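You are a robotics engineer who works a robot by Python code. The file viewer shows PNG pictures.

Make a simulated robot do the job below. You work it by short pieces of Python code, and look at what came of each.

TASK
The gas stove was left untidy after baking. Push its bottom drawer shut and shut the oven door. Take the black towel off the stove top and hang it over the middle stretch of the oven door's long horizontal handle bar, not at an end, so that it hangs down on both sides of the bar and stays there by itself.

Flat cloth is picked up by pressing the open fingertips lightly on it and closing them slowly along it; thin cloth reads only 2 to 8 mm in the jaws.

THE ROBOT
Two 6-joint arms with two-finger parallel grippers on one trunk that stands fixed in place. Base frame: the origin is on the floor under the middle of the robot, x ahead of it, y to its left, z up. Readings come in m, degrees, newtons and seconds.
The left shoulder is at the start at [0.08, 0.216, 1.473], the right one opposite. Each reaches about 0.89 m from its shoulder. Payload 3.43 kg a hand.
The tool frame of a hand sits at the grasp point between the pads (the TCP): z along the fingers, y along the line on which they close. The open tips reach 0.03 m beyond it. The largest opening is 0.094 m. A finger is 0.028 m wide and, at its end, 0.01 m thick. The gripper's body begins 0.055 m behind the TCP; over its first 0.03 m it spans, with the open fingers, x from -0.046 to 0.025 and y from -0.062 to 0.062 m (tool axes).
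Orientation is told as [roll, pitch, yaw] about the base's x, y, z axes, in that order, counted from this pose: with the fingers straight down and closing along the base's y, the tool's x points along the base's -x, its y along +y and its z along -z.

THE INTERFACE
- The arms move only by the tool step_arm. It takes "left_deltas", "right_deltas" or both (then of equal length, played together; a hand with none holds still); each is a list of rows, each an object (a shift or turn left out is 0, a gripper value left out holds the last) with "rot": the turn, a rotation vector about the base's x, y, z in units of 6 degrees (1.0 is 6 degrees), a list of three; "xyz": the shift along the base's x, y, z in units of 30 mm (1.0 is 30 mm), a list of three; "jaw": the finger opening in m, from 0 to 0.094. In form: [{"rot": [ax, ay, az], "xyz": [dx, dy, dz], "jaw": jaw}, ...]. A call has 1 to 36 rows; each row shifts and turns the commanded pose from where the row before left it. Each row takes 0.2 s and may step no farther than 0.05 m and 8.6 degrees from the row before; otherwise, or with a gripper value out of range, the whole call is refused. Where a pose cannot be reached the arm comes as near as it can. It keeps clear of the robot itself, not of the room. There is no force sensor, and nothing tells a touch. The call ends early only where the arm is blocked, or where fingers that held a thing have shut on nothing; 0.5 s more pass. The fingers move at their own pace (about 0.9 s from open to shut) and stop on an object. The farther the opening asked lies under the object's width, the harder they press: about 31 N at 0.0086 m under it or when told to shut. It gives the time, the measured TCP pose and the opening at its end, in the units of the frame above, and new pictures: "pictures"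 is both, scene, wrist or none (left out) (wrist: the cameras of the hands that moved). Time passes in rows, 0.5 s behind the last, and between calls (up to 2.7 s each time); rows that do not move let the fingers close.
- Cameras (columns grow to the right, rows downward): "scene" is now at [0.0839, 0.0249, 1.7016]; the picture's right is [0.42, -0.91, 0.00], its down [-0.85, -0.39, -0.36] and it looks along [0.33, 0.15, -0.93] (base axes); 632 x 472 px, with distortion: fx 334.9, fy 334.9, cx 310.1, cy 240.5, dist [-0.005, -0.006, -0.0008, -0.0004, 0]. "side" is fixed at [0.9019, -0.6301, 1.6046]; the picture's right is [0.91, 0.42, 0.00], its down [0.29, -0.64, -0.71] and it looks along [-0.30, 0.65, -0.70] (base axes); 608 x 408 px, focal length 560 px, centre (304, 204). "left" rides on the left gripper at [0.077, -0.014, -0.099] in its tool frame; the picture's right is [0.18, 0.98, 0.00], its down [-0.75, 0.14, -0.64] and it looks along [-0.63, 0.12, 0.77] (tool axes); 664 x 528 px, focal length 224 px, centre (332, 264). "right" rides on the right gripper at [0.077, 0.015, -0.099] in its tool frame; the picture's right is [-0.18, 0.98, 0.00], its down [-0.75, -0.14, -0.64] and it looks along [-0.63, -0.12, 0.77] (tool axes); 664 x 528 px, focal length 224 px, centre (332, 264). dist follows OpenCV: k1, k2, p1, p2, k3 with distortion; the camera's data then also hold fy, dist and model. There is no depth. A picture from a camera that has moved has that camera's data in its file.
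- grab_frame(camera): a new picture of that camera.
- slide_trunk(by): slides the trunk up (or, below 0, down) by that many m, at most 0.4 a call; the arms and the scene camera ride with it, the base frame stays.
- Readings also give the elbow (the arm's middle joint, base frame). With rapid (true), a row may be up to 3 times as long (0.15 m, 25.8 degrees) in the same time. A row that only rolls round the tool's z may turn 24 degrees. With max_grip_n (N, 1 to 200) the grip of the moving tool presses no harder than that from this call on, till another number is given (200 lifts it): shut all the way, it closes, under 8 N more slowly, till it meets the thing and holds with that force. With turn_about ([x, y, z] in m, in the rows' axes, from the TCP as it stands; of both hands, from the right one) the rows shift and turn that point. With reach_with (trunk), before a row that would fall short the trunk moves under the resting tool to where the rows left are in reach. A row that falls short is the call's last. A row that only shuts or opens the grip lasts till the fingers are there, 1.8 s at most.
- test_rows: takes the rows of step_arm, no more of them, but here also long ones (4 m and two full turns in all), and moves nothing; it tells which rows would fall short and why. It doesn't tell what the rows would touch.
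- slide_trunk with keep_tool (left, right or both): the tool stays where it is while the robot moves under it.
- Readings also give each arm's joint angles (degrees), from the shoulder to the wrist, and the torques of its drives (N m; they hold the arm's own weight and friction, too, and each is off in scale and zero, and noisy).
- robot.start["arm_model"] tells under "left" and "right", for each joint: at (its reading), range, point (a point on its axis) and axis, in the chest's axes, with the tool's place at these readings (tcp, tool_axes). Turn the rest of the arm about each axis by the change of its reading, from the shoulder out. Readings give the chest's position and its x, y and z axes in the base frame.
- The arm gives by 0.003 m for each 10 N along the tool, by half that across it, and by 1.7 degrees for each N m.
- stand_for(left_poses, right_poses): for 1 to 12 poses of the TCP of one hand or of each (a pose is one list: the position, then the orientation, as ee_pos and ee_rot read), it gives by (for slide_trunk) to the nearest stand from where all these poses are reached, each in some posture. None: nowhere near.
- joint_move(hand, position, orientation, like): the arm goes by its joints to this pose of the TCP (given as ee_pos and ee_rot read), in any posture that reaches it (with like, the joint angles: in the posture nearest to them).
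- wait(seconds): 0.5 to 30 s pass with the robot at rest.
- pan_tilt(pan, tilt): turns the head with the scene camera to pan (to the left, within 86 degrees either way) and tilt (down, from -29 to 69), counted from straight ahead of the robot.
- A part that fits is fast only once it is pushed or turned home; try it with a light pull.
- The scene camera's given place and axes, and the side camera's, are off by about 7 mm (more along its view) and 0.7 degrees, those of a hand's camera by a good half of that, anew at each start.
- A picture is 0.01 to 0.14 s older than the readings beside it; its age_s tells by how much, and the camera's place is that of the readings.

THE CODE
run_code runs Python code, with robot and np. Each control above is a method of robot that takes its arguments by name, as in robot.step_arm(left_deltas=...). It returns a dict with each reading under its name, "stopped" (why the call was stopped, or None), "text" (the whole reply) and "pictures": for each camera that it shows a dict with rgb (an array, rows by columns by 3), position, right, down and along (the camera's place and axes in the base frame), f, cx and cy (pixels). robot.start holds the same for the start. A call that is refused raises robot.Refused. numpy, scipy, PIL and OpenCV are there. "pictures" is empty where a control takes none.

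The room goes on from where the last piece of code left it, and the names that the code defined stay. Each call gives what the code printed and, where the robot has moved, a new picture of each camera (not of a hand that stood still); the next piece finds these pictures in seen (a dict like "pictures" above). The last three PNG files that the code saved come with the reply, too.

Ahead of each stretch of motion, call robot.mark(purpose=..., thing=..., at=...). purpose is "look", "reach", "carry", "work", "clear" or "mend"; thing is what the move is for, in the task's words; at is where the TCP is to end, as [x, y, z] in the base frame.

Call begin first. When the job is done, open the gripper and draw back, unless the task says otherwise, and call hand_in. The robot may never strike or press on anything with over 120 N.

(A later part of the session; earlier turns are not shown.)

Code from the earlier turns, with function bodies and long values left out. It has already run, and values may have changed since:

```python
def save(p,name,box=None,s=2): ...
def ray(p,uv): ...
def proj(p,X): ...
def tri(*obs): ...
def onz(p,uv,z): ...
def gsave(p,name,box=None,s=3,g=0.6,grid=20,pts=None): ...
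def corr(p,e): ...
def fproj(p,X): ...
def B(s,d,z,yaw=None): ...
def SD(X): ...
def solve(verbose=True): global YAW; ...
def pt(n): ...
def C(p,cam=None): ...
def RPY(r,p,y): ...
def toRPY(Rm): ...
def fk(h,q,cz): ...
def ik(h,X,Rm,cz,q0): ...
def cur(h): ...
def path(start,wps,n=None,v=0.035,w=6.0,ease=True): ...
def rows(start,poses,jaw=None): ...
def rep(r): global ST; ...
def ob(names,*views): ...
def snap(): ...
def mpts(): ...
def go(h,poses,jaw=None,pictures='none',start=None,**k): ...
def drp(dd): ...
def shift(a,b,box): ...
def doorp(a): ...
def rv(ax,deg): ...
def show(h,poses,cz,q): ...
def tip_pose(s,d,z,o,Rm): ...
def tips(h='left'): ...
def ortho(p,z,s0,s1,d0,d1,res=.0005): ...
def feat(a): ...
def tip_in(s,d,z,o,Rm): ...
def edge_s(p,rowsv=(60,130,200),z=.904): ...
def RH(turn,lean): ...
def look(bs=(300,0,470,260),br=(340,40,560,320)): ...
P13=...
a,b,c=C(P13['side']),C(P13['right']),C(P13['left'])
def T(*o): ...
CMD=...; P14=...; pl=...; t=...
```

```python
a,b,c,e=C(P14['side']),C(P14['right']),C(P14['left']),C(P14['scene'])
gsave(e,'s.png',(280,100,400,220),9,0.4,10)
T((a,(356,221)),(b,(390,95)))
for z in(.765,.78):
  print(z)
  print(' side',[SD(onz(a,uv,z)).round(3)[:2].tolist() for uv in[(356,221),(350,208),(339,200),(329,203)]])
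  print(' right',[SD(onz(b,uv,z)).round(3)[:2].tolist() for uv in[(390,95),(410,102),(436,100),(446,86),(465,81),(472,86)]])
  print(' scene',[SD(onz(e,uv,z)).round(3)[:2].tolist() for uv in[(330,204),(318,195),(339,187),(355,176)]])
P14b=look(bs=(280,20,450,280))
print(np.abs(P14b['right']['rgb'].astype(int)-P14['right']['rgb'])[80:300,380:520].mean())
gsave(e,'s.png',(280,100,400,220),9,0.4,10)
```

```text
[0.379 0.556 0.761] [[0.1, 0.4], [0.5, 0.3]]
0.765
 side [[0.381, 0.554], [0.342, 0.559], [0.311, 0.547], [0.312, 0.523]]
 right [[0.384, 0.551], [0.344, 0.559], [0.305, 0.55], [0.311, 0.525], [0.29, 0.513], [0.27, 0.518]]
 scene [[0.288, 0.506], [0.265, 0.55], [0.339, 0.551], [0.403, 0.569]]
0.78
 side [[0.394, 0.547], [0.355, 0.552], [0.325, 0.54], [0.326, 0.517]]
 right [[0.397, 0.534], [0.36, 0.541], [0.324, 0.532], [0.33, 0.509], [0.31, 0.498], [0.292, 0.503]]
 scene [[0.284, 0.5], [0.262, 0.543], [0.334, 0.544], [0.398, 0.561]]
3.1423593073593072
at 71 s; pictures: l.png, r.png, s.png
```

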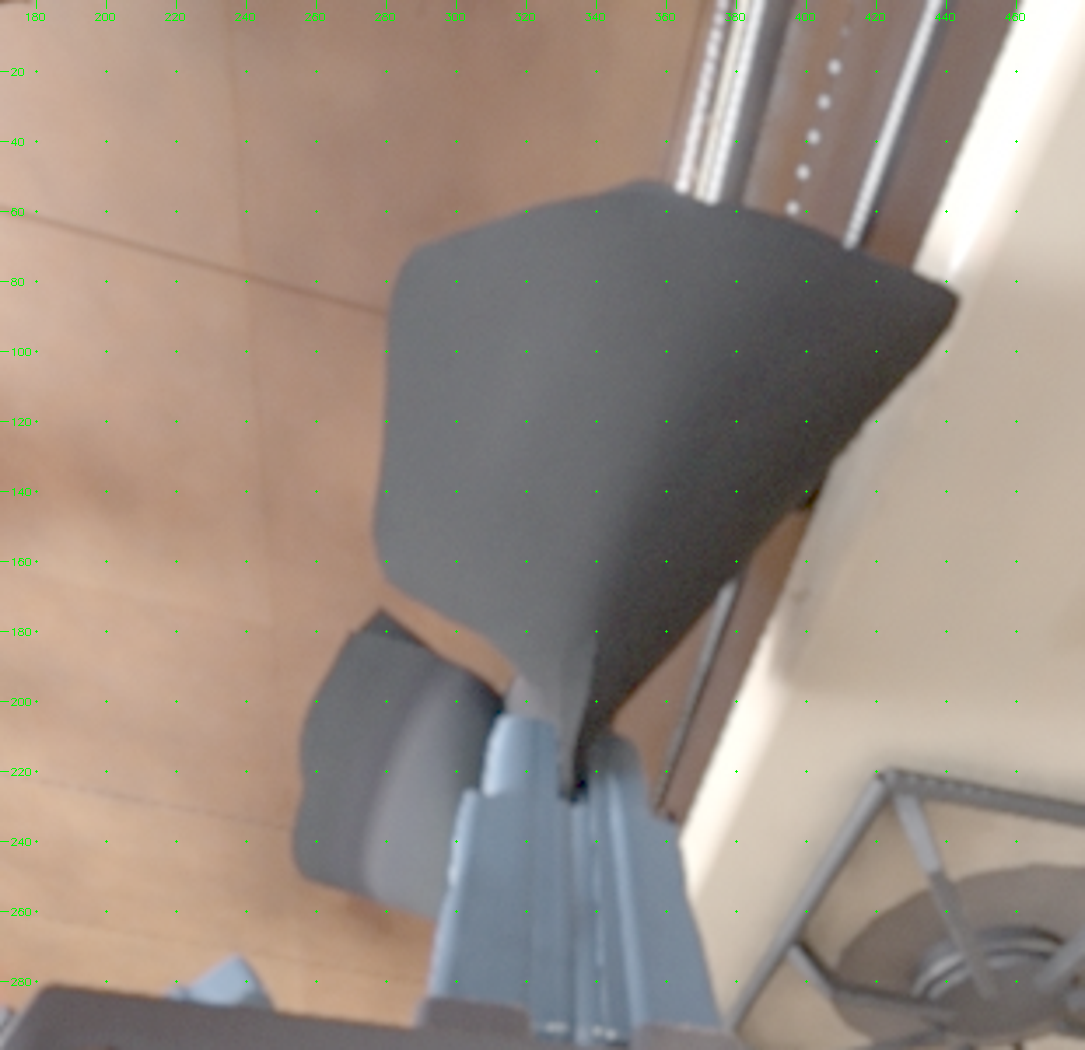

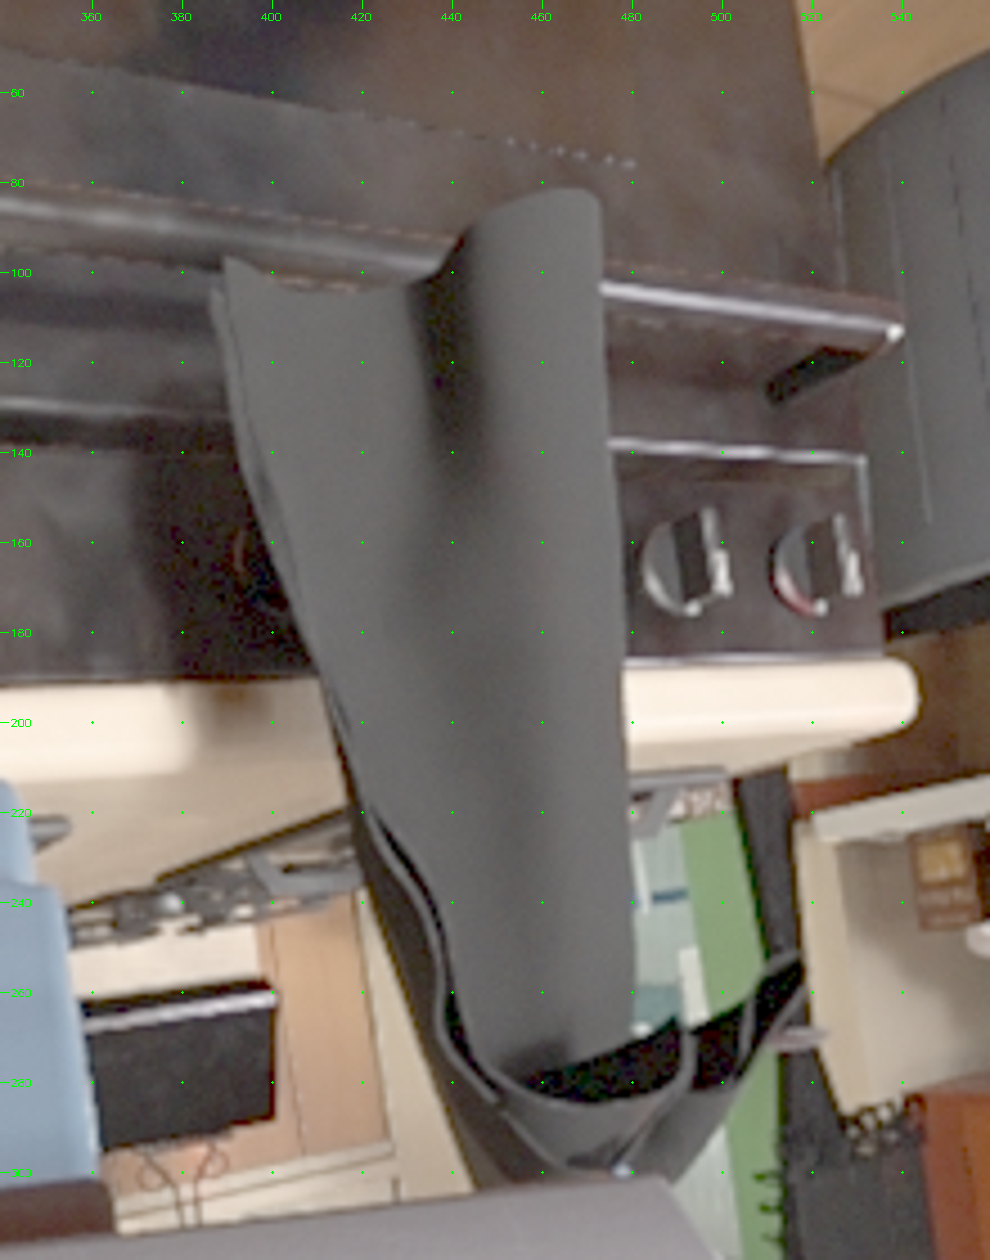

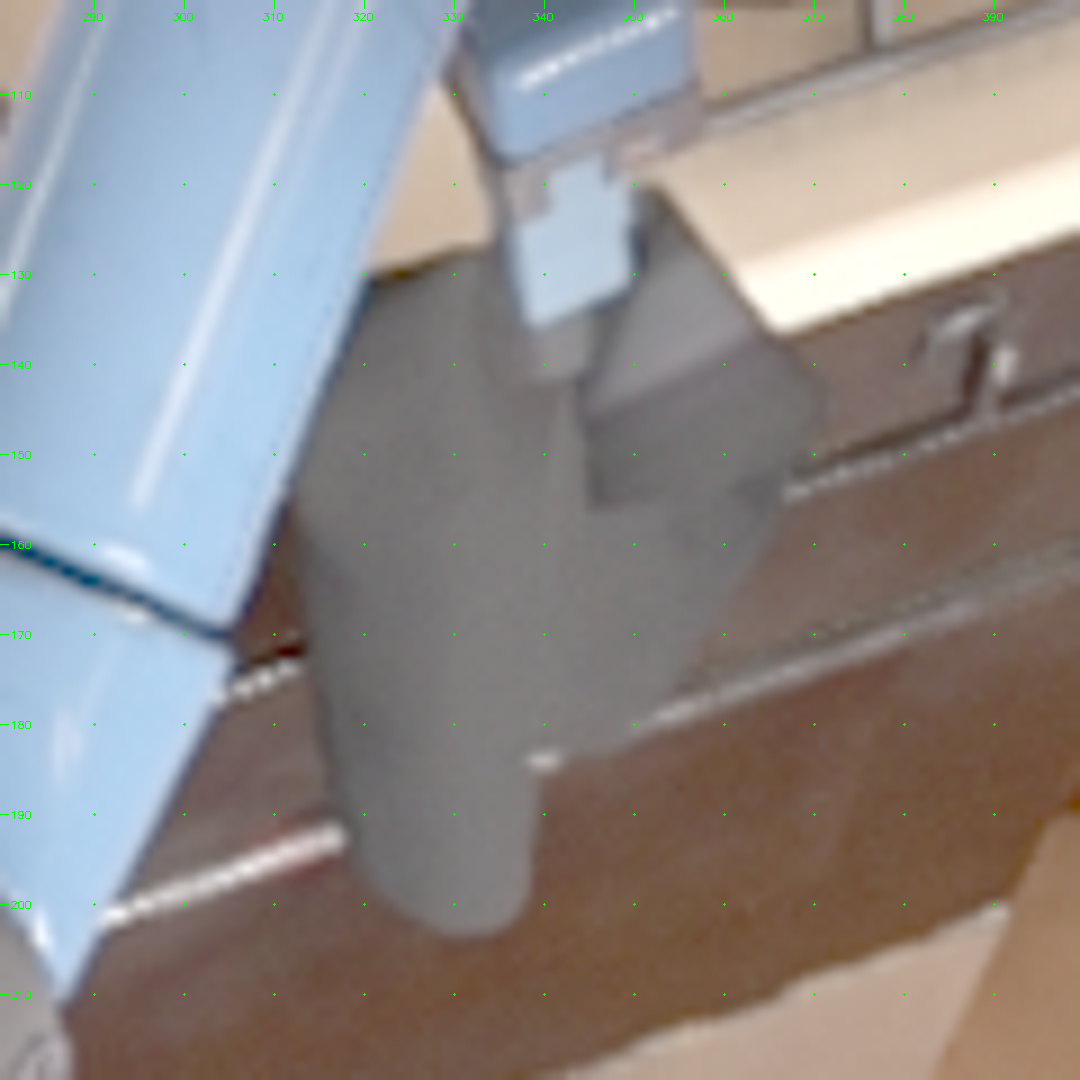

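```python
pl=path(CMD,[(B(.336,.595,1.09),RH(90,-2)),(B(.34,.655,1.087),RH(90,0))],v=.014,w=4.5)
t=robot.test_rows(left_deltas=rows(CMD,pl))['text'];print(len(pl),t)
if 'every row' in t:
    robot.mark(purpose='carry',thing='black towel',at=pl[-1][0].tolist())
    r=go('left',pl,start=CMD,pictures='both');CMD=pl[-1];P15=look(bs=(310,40,470,260),br=(300,40,520,320))
```

```text
11 every row is in reach
t 74.5 stopped None chest [0.0011, 0.0003, 1.4789]
left [0.3385 0.6536 1.088 ] [-0.4, -9.9, -43.9] 0.0037 [4.9, 43.8, 0.0, 61.5, 7.7, -98.9, -47.1] [-0.91, 19.48, 0.23, 7.34, 0.14, 0.22, 0.09]
right [0.5497 0.4111 0.985 ] [0.0, -50.0, 71.7] 0.0002 [1.4, 36.8, 0.0, 42.8, 51.1, -70.4, -87.2] [1.03, 19.48, 0.41, 9.09, 0.56, 0.09, 0.26]
at 75 s; pictures: scene, left, side, d.png, l.png, r.png
```

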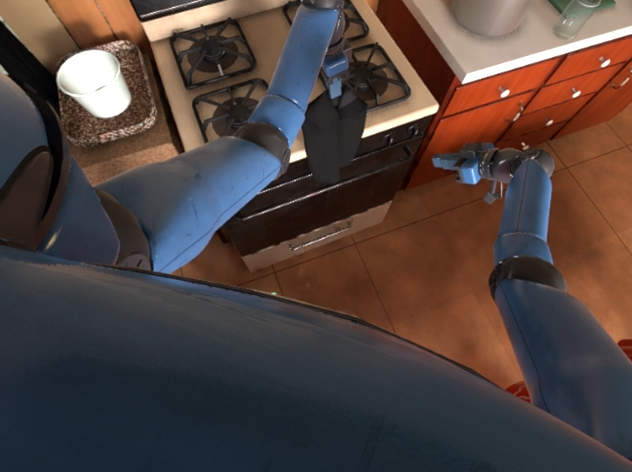

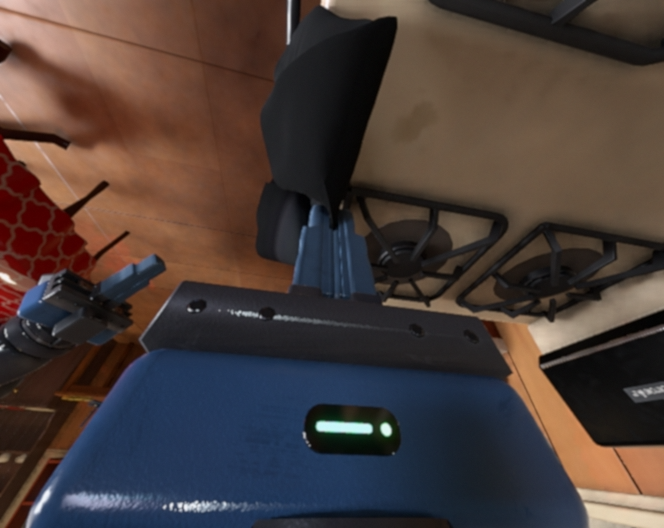

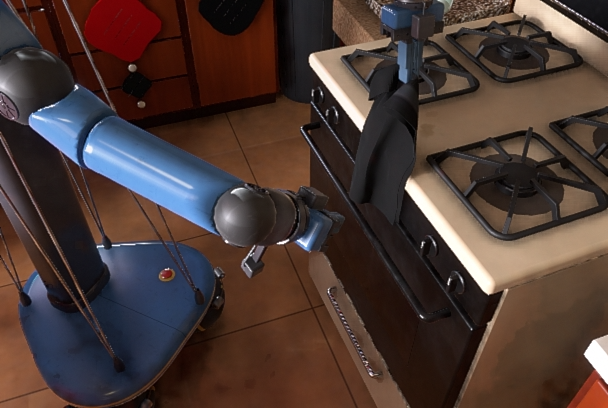

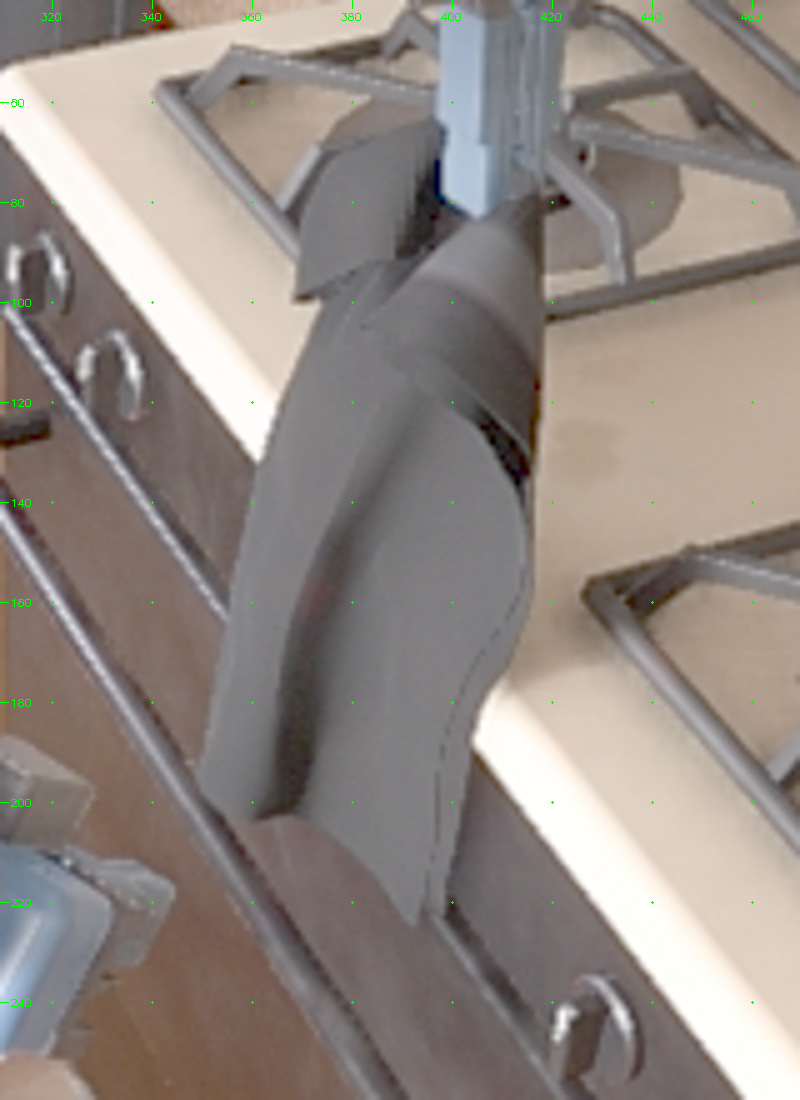

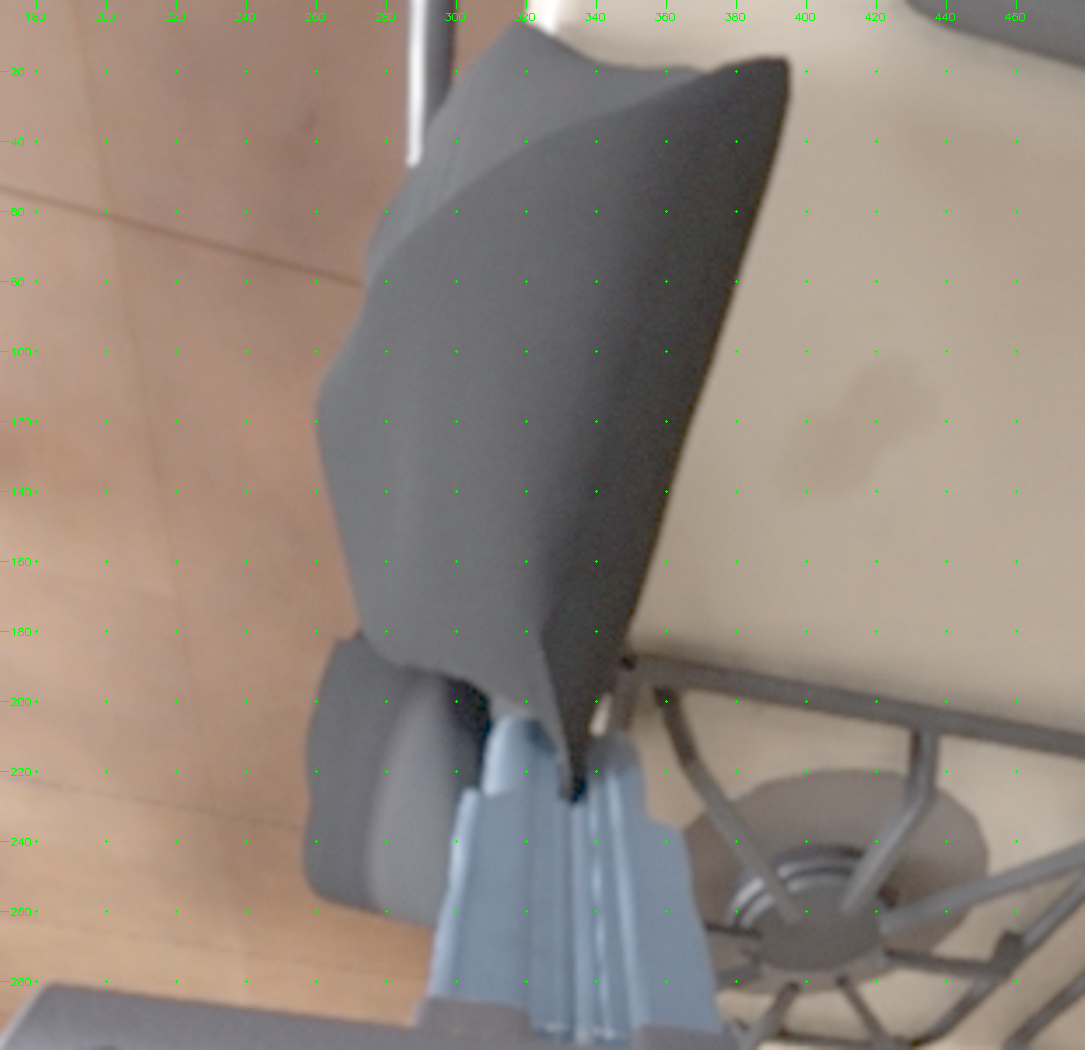

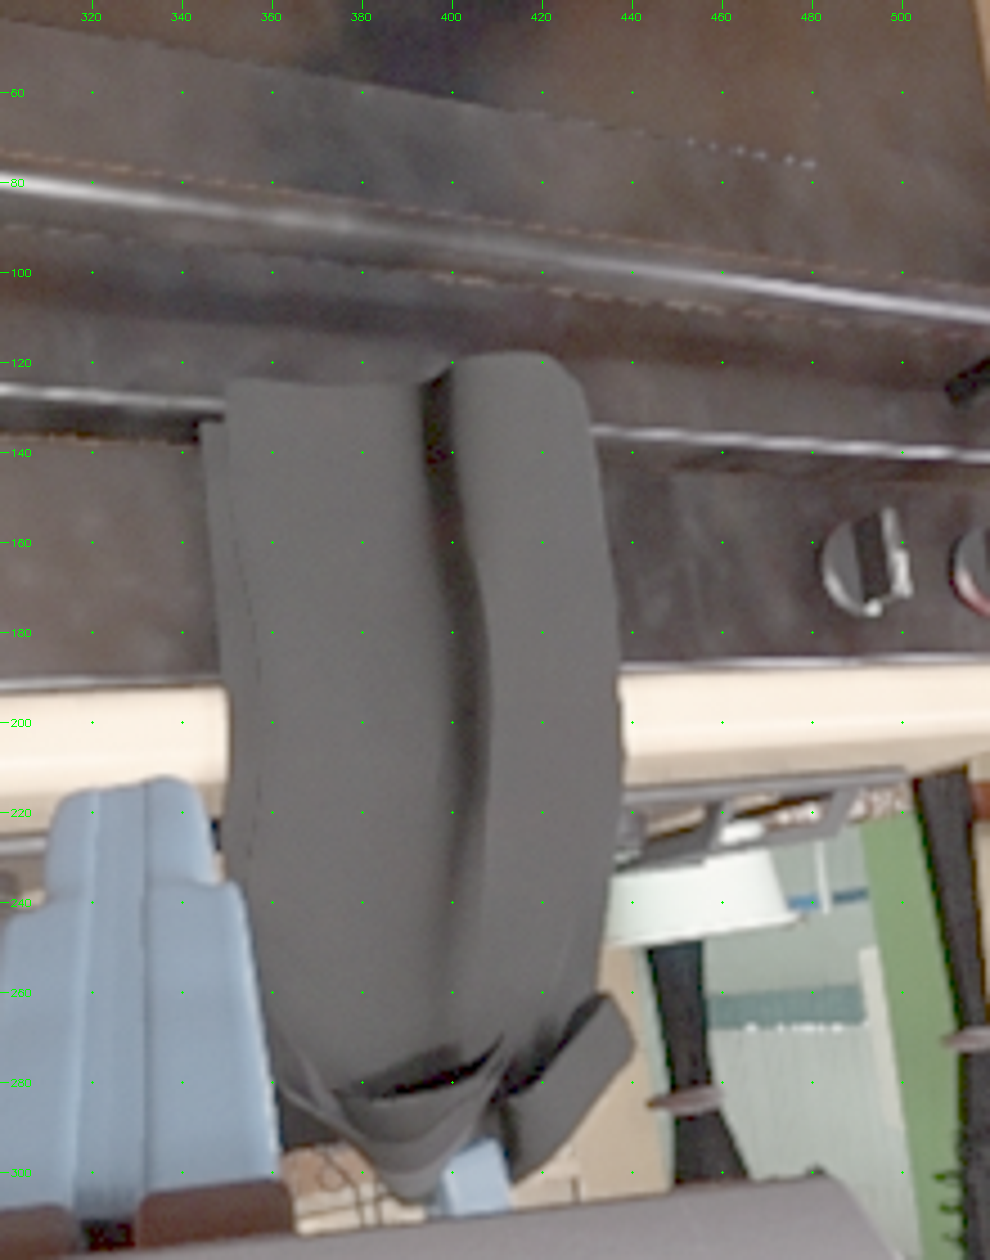

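```python
a,b,c,e=C(P15['side']),C(P15['right']),C(P15['left']),C(P15['scene'])
gsave(e,'s.png',(280,90,400,210),9,0.4,10)
T((a,(393,225)),(b,(350,123.5)))
for z in(.765,.775,.785):
  print(z)
  print(' side',[SD(onz(a,uv,z)).round(3)[:2].tolist() for uv in[(393,225),(381,209),(369,202),(359,203.5),(352,201),(349,196)]])
  print(' right',[SD(onz(b,uv,z)).round(3)[:2].tolist() for uv in[(350,123.5),(375,125),(394,124),(402,119),(412,117.5),(422,119),(429,126)]])
  print(' scene',[SD(onz(e,uv,z)).round(3)[:2].tolist() for uv in[(330,184),(318,181),(339,181)]])
```

```text
[0.413 0.624 0.759] [[-0.1, -0.4], [-0.4, -0.3]]
0.765
 side [[0.419, 0.62], [0.369, 0.619], [0.34, 0.604], [0.337, 0.582], [0.324, 0.572], [0.308, 0.572]]
 right [[0.417, 0.616], [0.372, 0.615], [0.339, 0.609], [0.332, 0.595], [0.317, 0.59], [0.295, 0.591], [0.267, 0.606]]
 scene [[0.316, 0.572], [0.285, 0.597], [0.348, 0.572]]
0.775
 side [[0.427, 0.615], [0.377, 0.613], [0.349, 0.599], [0.346, 0.577], [0.333, 0.567], [0.317, 0.567]]
 right [[0.425, 0.601], [0.381, 0.6], [0.35, 0.595], [0.344, 0.582], [0.329, 0.576], [0.308, 0.578], [0.281, 0.592]]
 scene [[0.314, 0.567], [0.282, 0.592], [0.345, 0.566]]
0.785
 side [[0.435, 0.609], [0.386, 0.608], [0.358, 0.594], [0.355, 0.572], [0.343, 0.562], [0.327, 0.562]]
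 right [[0.432, 0.587], [0.391, 0.586], [0.361, 0.58], [0.355, 0.568], [0.341, 0.563], [0.321, 0.564], [0.295, 0.578]]
 scene [[0.311, 0.562], [0.28, 0.586], [0.341, 0.561]]
at 75 s; pictures: s.png
```

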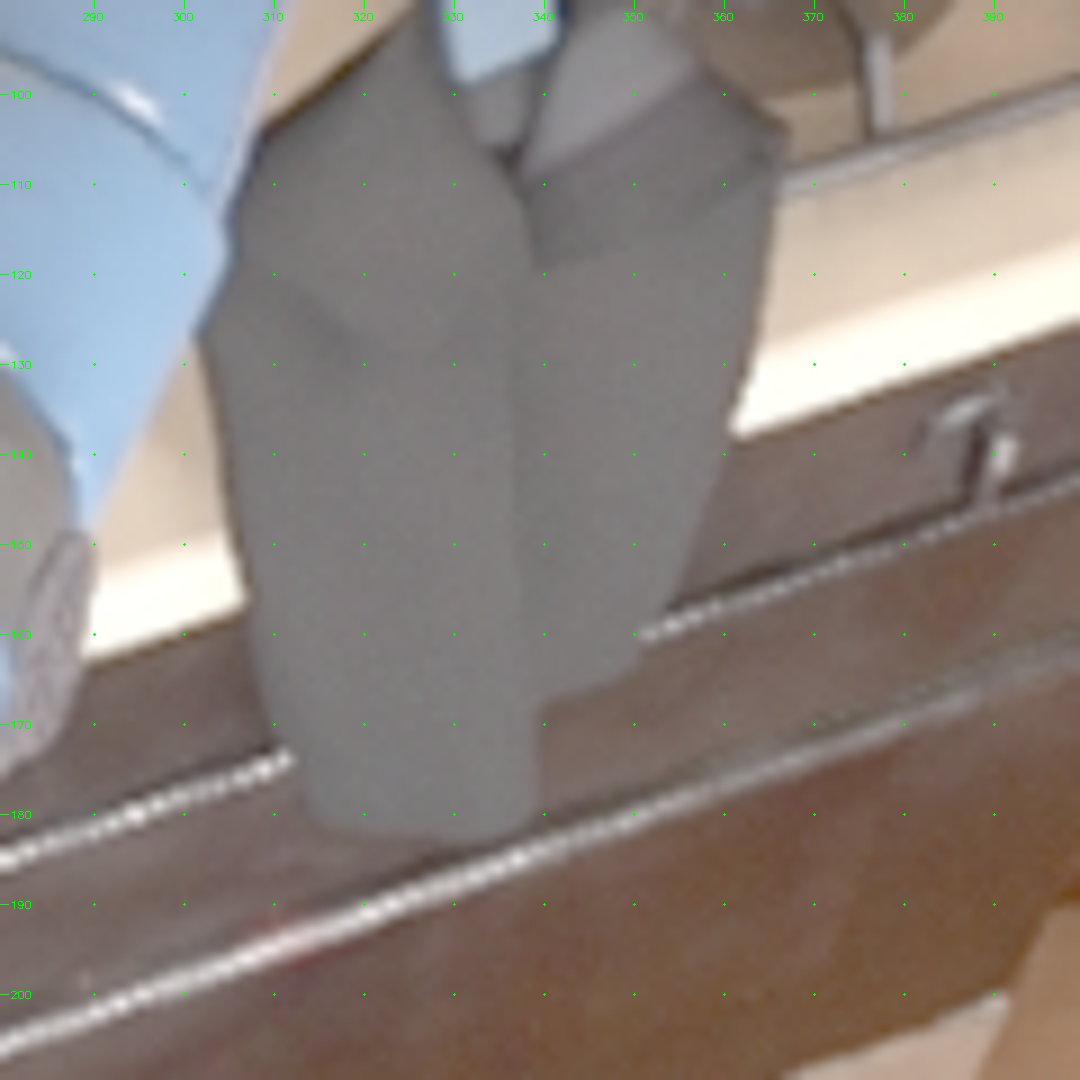

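```python
pl=path(CMD,[(B(.338,.69,1.078),RH(90,5)),(B(.335,.725,1.055),RH(90,11))],v=.014,w=4.5)
t=robot.test_rows(left_deltas=rows(CMD,pl))['text'];print(len(pl),t)
def look2():
    P={}
    for c in('side','left','right','scene'):
        g=robot.grab_frame(camera=c)['pictures'][c];g['cam']=c;P[c]=g
    gsave(C(P['side']),'d.png',(310,60,480,280),5,0.4,20)
    gsave(C(P['right']),'r.png',(300,40,520,300),4.5,0.4,20)
    gsave(C(P['scene']),'s.png',(270,80,400,220),8,0.4,10)
    return P
if 'every row' in t:
    robot.mark(purpose='carry',thing='black towel',at=pl[-1][0].tolist())
    r=go('left',pl,start=CMD,pictures='both');CMD=pl[-1];P16=look2()
```

```text
8 every row is in reach
t 77.4 stopped None chest [0.001, 0.0004, 1.4789]
left [0.3353 0.7238 1.0576] [11.0, -9.7, -45.7] 0.0037 [7.1, 48.2, 0.0, 46.9, 0.9, -80.5, -51.9] [-0.94, 20.72, 0.4, 7.7, -0.01, 0.35, 0.06]
right [0.5496 0.4112 0.985 ] [0.0, -50.0, 71.7] 0.0002 [1.4, 36.8, 0.0, 42.8, 51.1, -70.4, -87.2] [0.98, 19.07, 0.1, 8.74, 0.66, 0.1, 0.23]
at 78 s; pictures: scene, left, side, d.png, r.png, s.png
```

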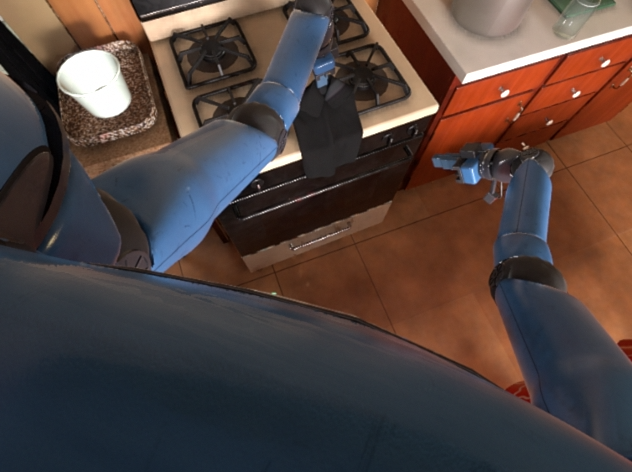

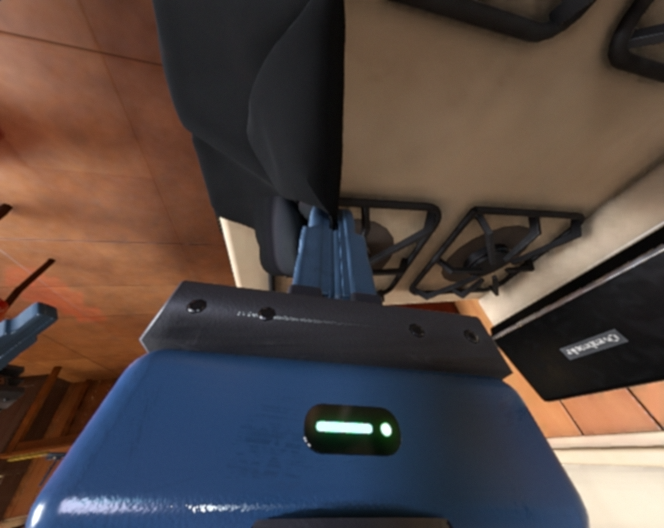

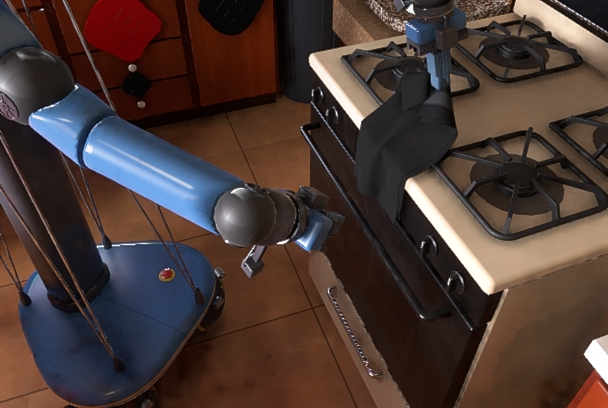

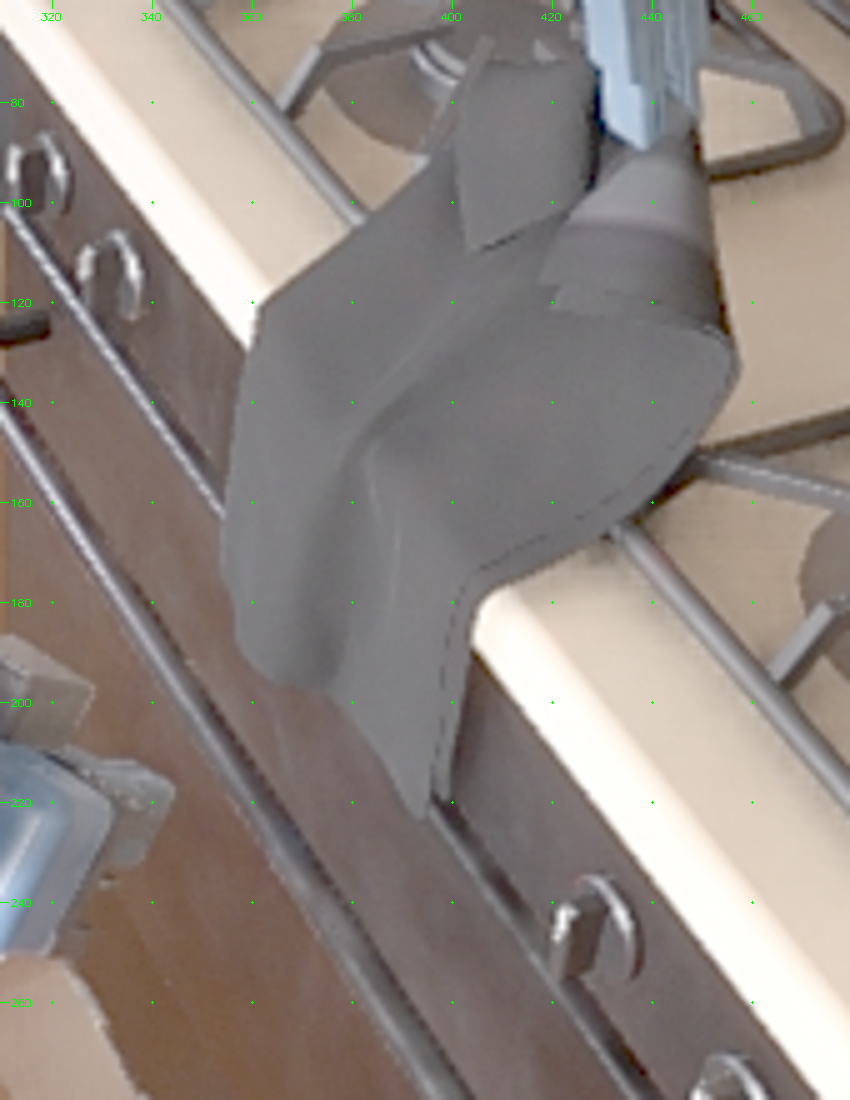

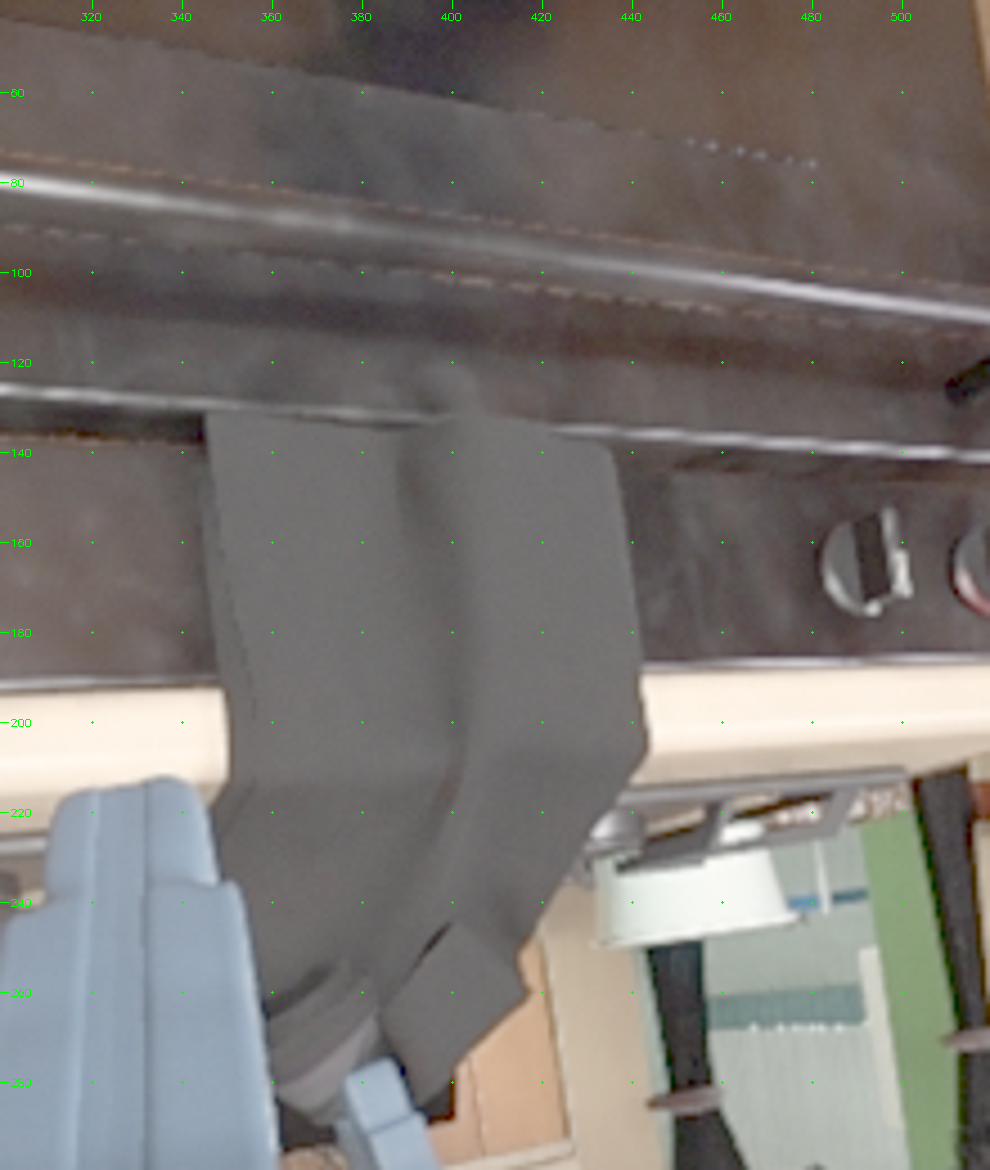

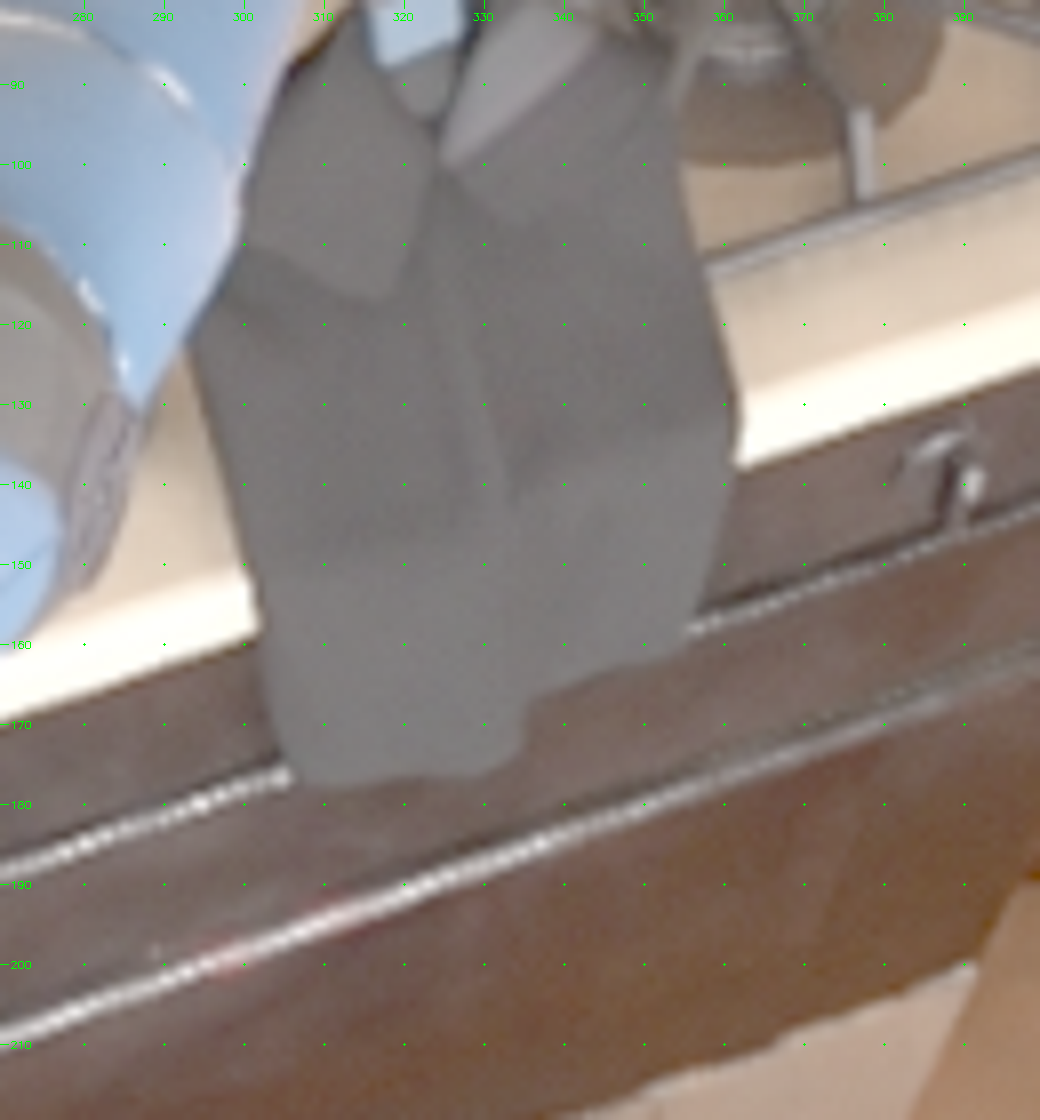

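```python
def hem(P,S_,R_,E_,zs):
    a,b,e=C(P['side']),C(P['right']),C(P['scene'])
    for z in zs:
        print(z)
        for nm,p,l in(('side',a,S_),('right',b,R_),('scene',e,E_)): print('  ',nm,[SD(onz(p,uv,z)).round(3)[:2].tolist() for uv in l])
hem(P16,[(394,223),(375,198),(365,196),(358,189),(354,170)],[(346,131),(388,136),(401,131),(420,135),(435,140)],[(355,161),(336,168),(330,176),(320,177),(308,178)],(.775,.785))
pl=path(CMD,[(B(.335,.725,1.025),RH(90,14))],v=.008,w=4.5)
t=robot.test_rows(left_deltas=rows(CMD,pl))['text'];print(len(pl),t)
if 'every row' in t:
    robot.mark(purpose='carry',thing='black towel',at=pl[-1][0].tolist())
    r=go('left',pl,start=CMD,pictures='both');CMD=pl[-1];P17=look2()
```

```text
0.775
   side [[0.423, 0.619], [0.343, 0.616], [0.33, 0.599], [0.304, 0.595], [0.245, 0.613]]
   right [[0.424, 0.62], [0.341, 0.626], [0.325, 0.61], [0.279, 0.618], [0.233, 0.63]]
   scene [[0.424, 0.616], [0.355, 0.614], [0.325, 0.594], [0.294, 0.603], [0.257, 0.614]]
0.785
   side [[0.431, 0.614], [0.352, 0.611], [0.339, 0.594], [0.314, 0.589], [0.255, 0.608]]
   right [[0.431, 0.605], [0.352, 0.611], [0.337, 0.596], [0.293, 0.603], [0.249, 0.614]]
   scene [[0.42, 0.61], [0.352, 0.609], [0.322, 0.589], [0.291, 0.597], [0.255, 0.608]]
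6 every row is in reach
t 80.4 stopped None chest [0.001, 0.0003, 1.4789]
left [0.3343 0.7248 1.0254] [14.2, -9.2, -46.2] 0.0037 [6.4, 46.7, 0.0, 43.9, -1.5, -73.8, -51.2] [-0.53, 21.15, 0.43, 7.13, 0.0, 0.54, 0.02]
right [0.5497 0.4111 0.9851] [0.0, -50.0, 71.7] 0.0002 [1.4, 36.8, 0.0, 42.8, 51.1, -70.4, -87.2] [0.28, 19.15, -0.39, 8.84, 0.66, 0.09, 0.07]
at 80 s; pictures: scene, left, side, d.png, r.png, s.png
```

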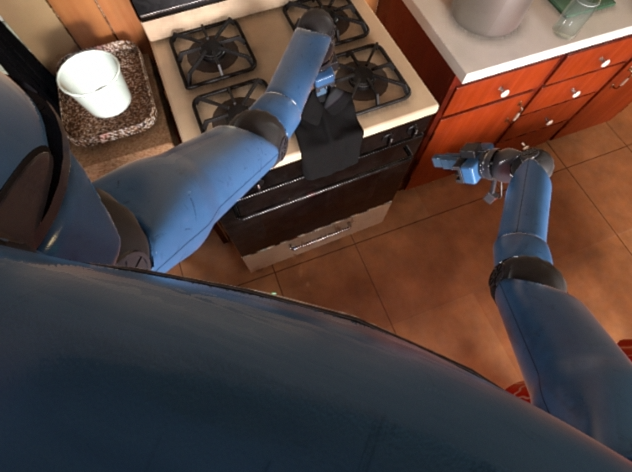

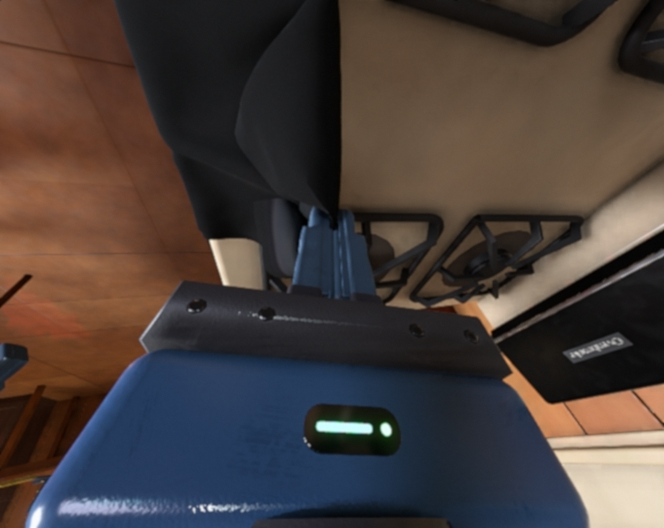

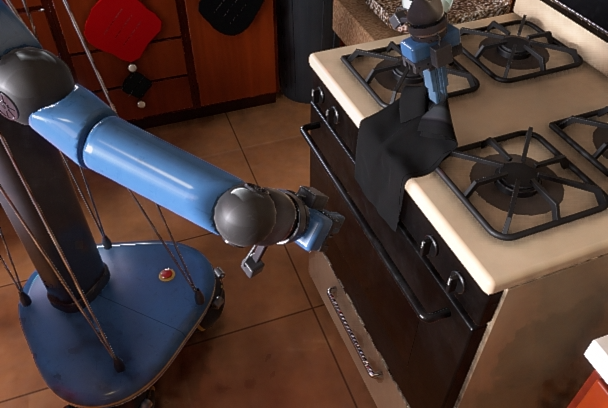

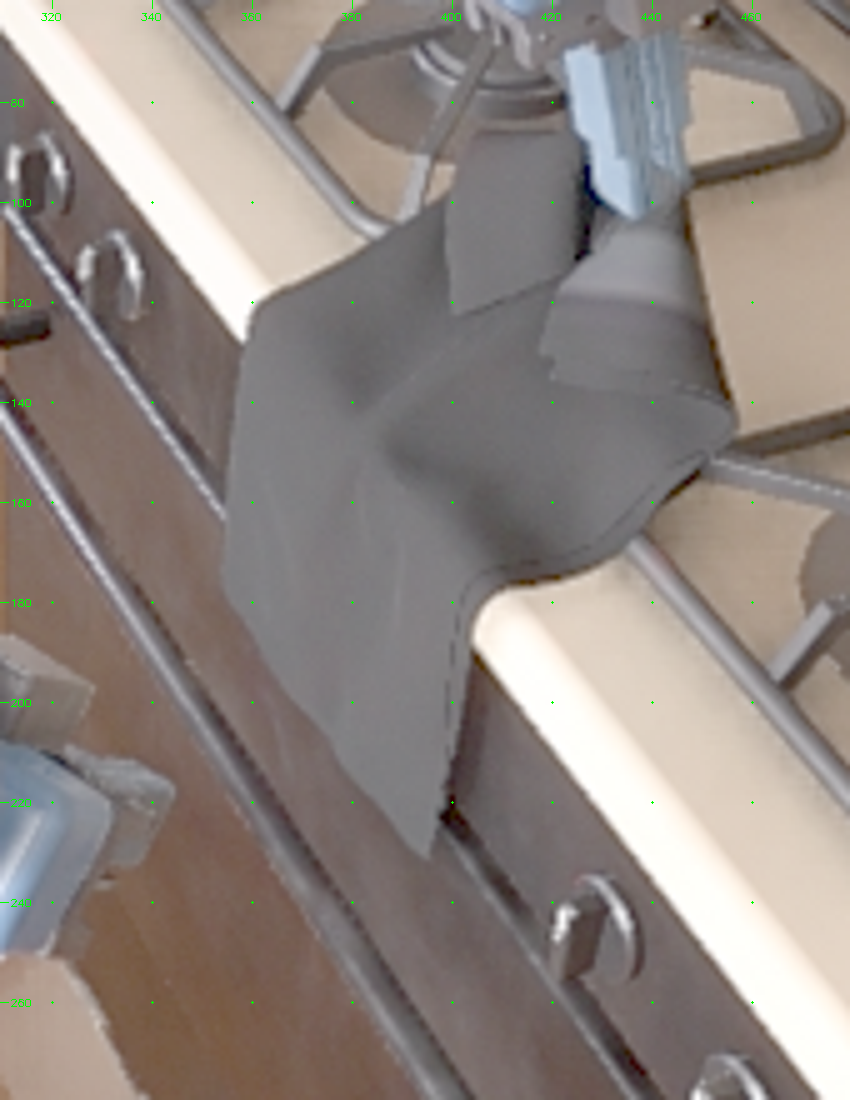

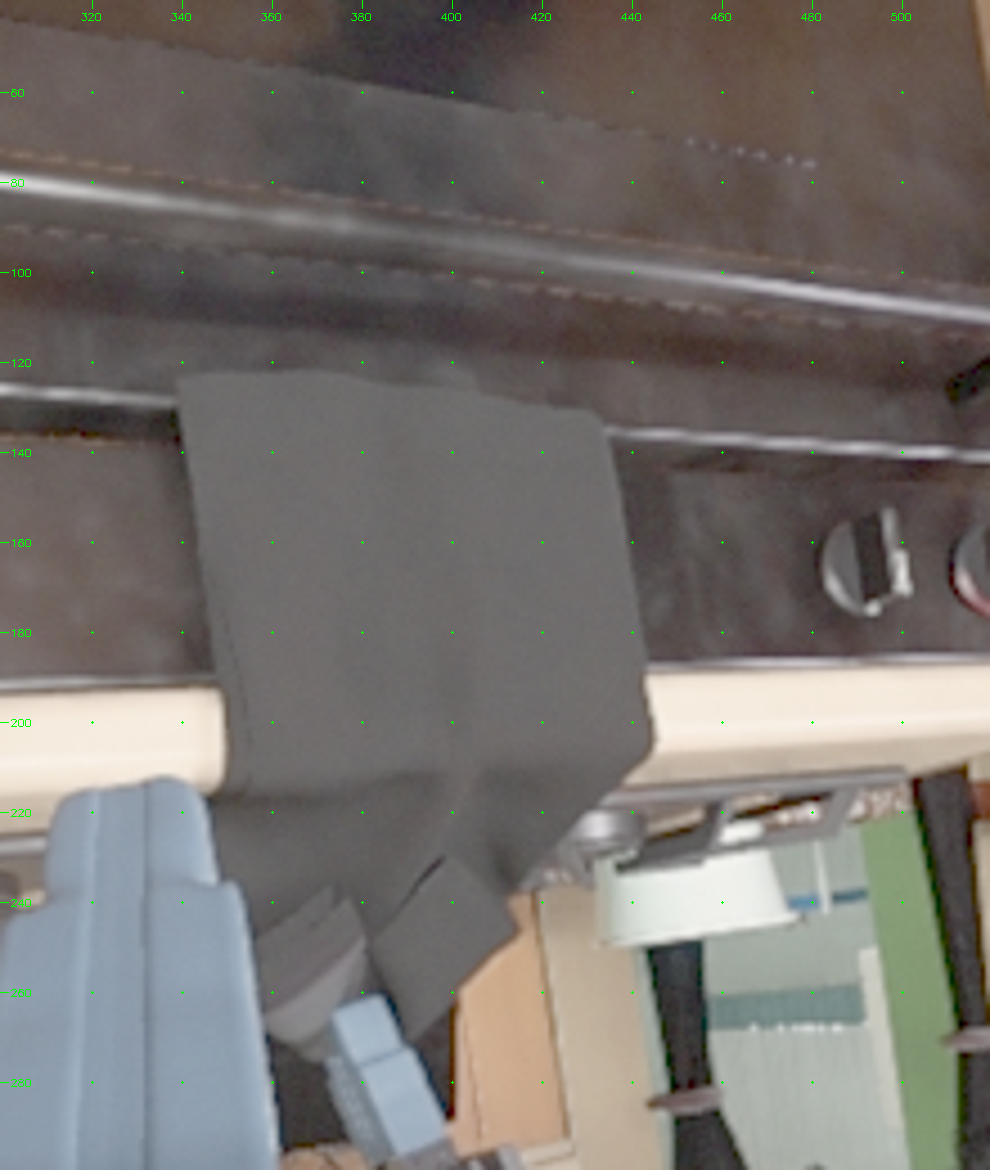

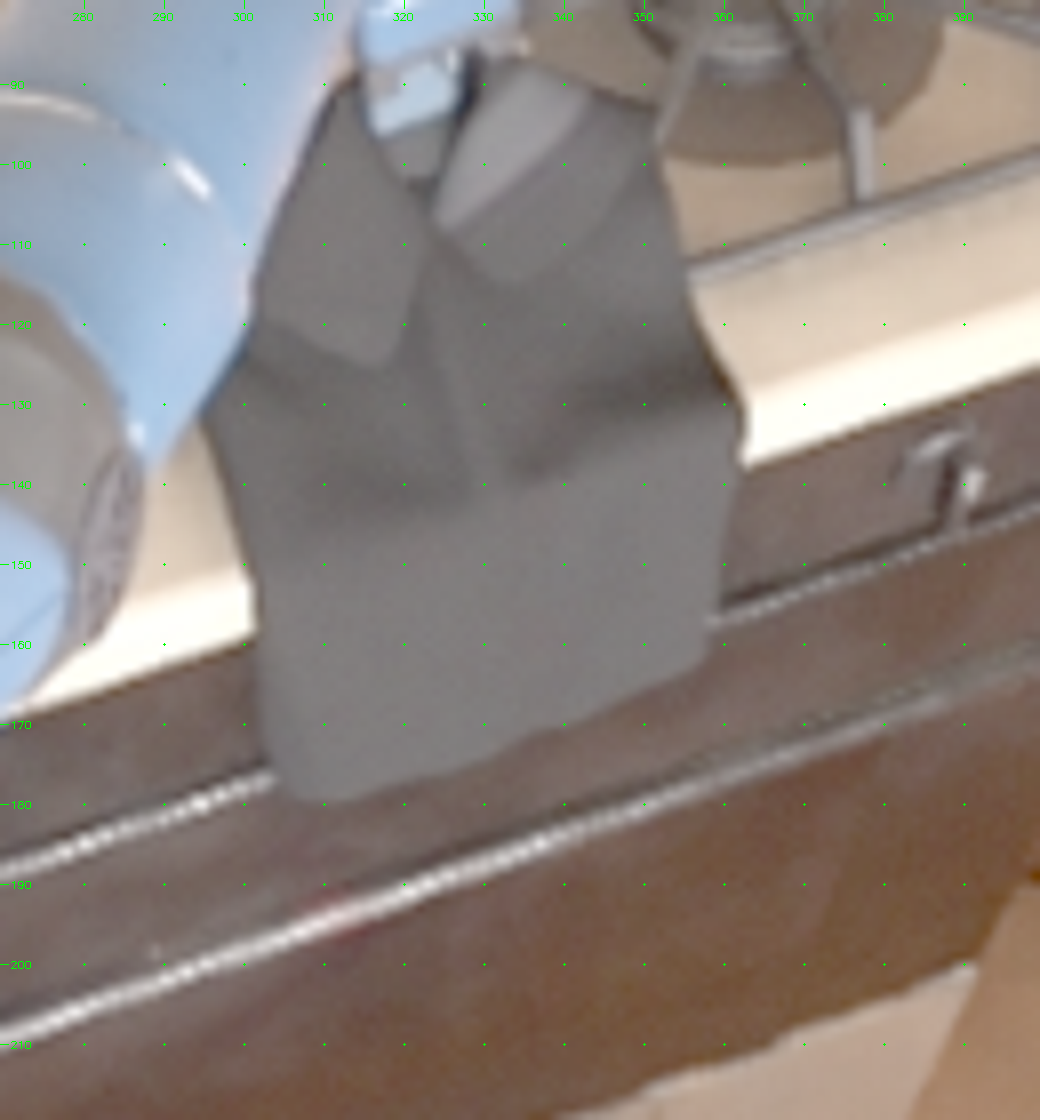

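```python
pl=path(CMD,[(B(.335,.69,1.016),RH(90,14)),(B(.335,.662,1.008),RH(90,14))],v=.011,w=4.5)
t=robot.test_rows(left_deltas=rows(CMD,pl))['text'];print(len(pl),t)
if 'every row' in t:
    robot.mark(purpose='carry',thing='black towel',at=pl[-1][0].tolist())
    r=go('left',pl,start=CMD,pictures='both');CMD=pl[-1];P18=look2()
```

```text
8 every row is in reach
t 83.2 stopped None chest [0.001, 0.0004, 1.4789]
left [0.3339 0.6605 1.009 ] [14.2, -9.2, -46.2] 0.0037 [2.2, 35.3, 0.0, 61.8, -2.7, -80.4, -47.2] [-0.75, 18.86, 0.45, 6.84, -0.12, 0.41, 0.04]
right [0.5496 0.4112 0.9851] [0.0, -50.0, 71.7] 0.0002 [1.4, 36.8, 0.0, 42.8, 51.1, -70.4, -87.3] [0.91, 18.79, 0.23, 9.09, 0.68, 0.11, -0.01]
at 83 s; pictures: scene, left, side, d.png, r.png, s.png
```

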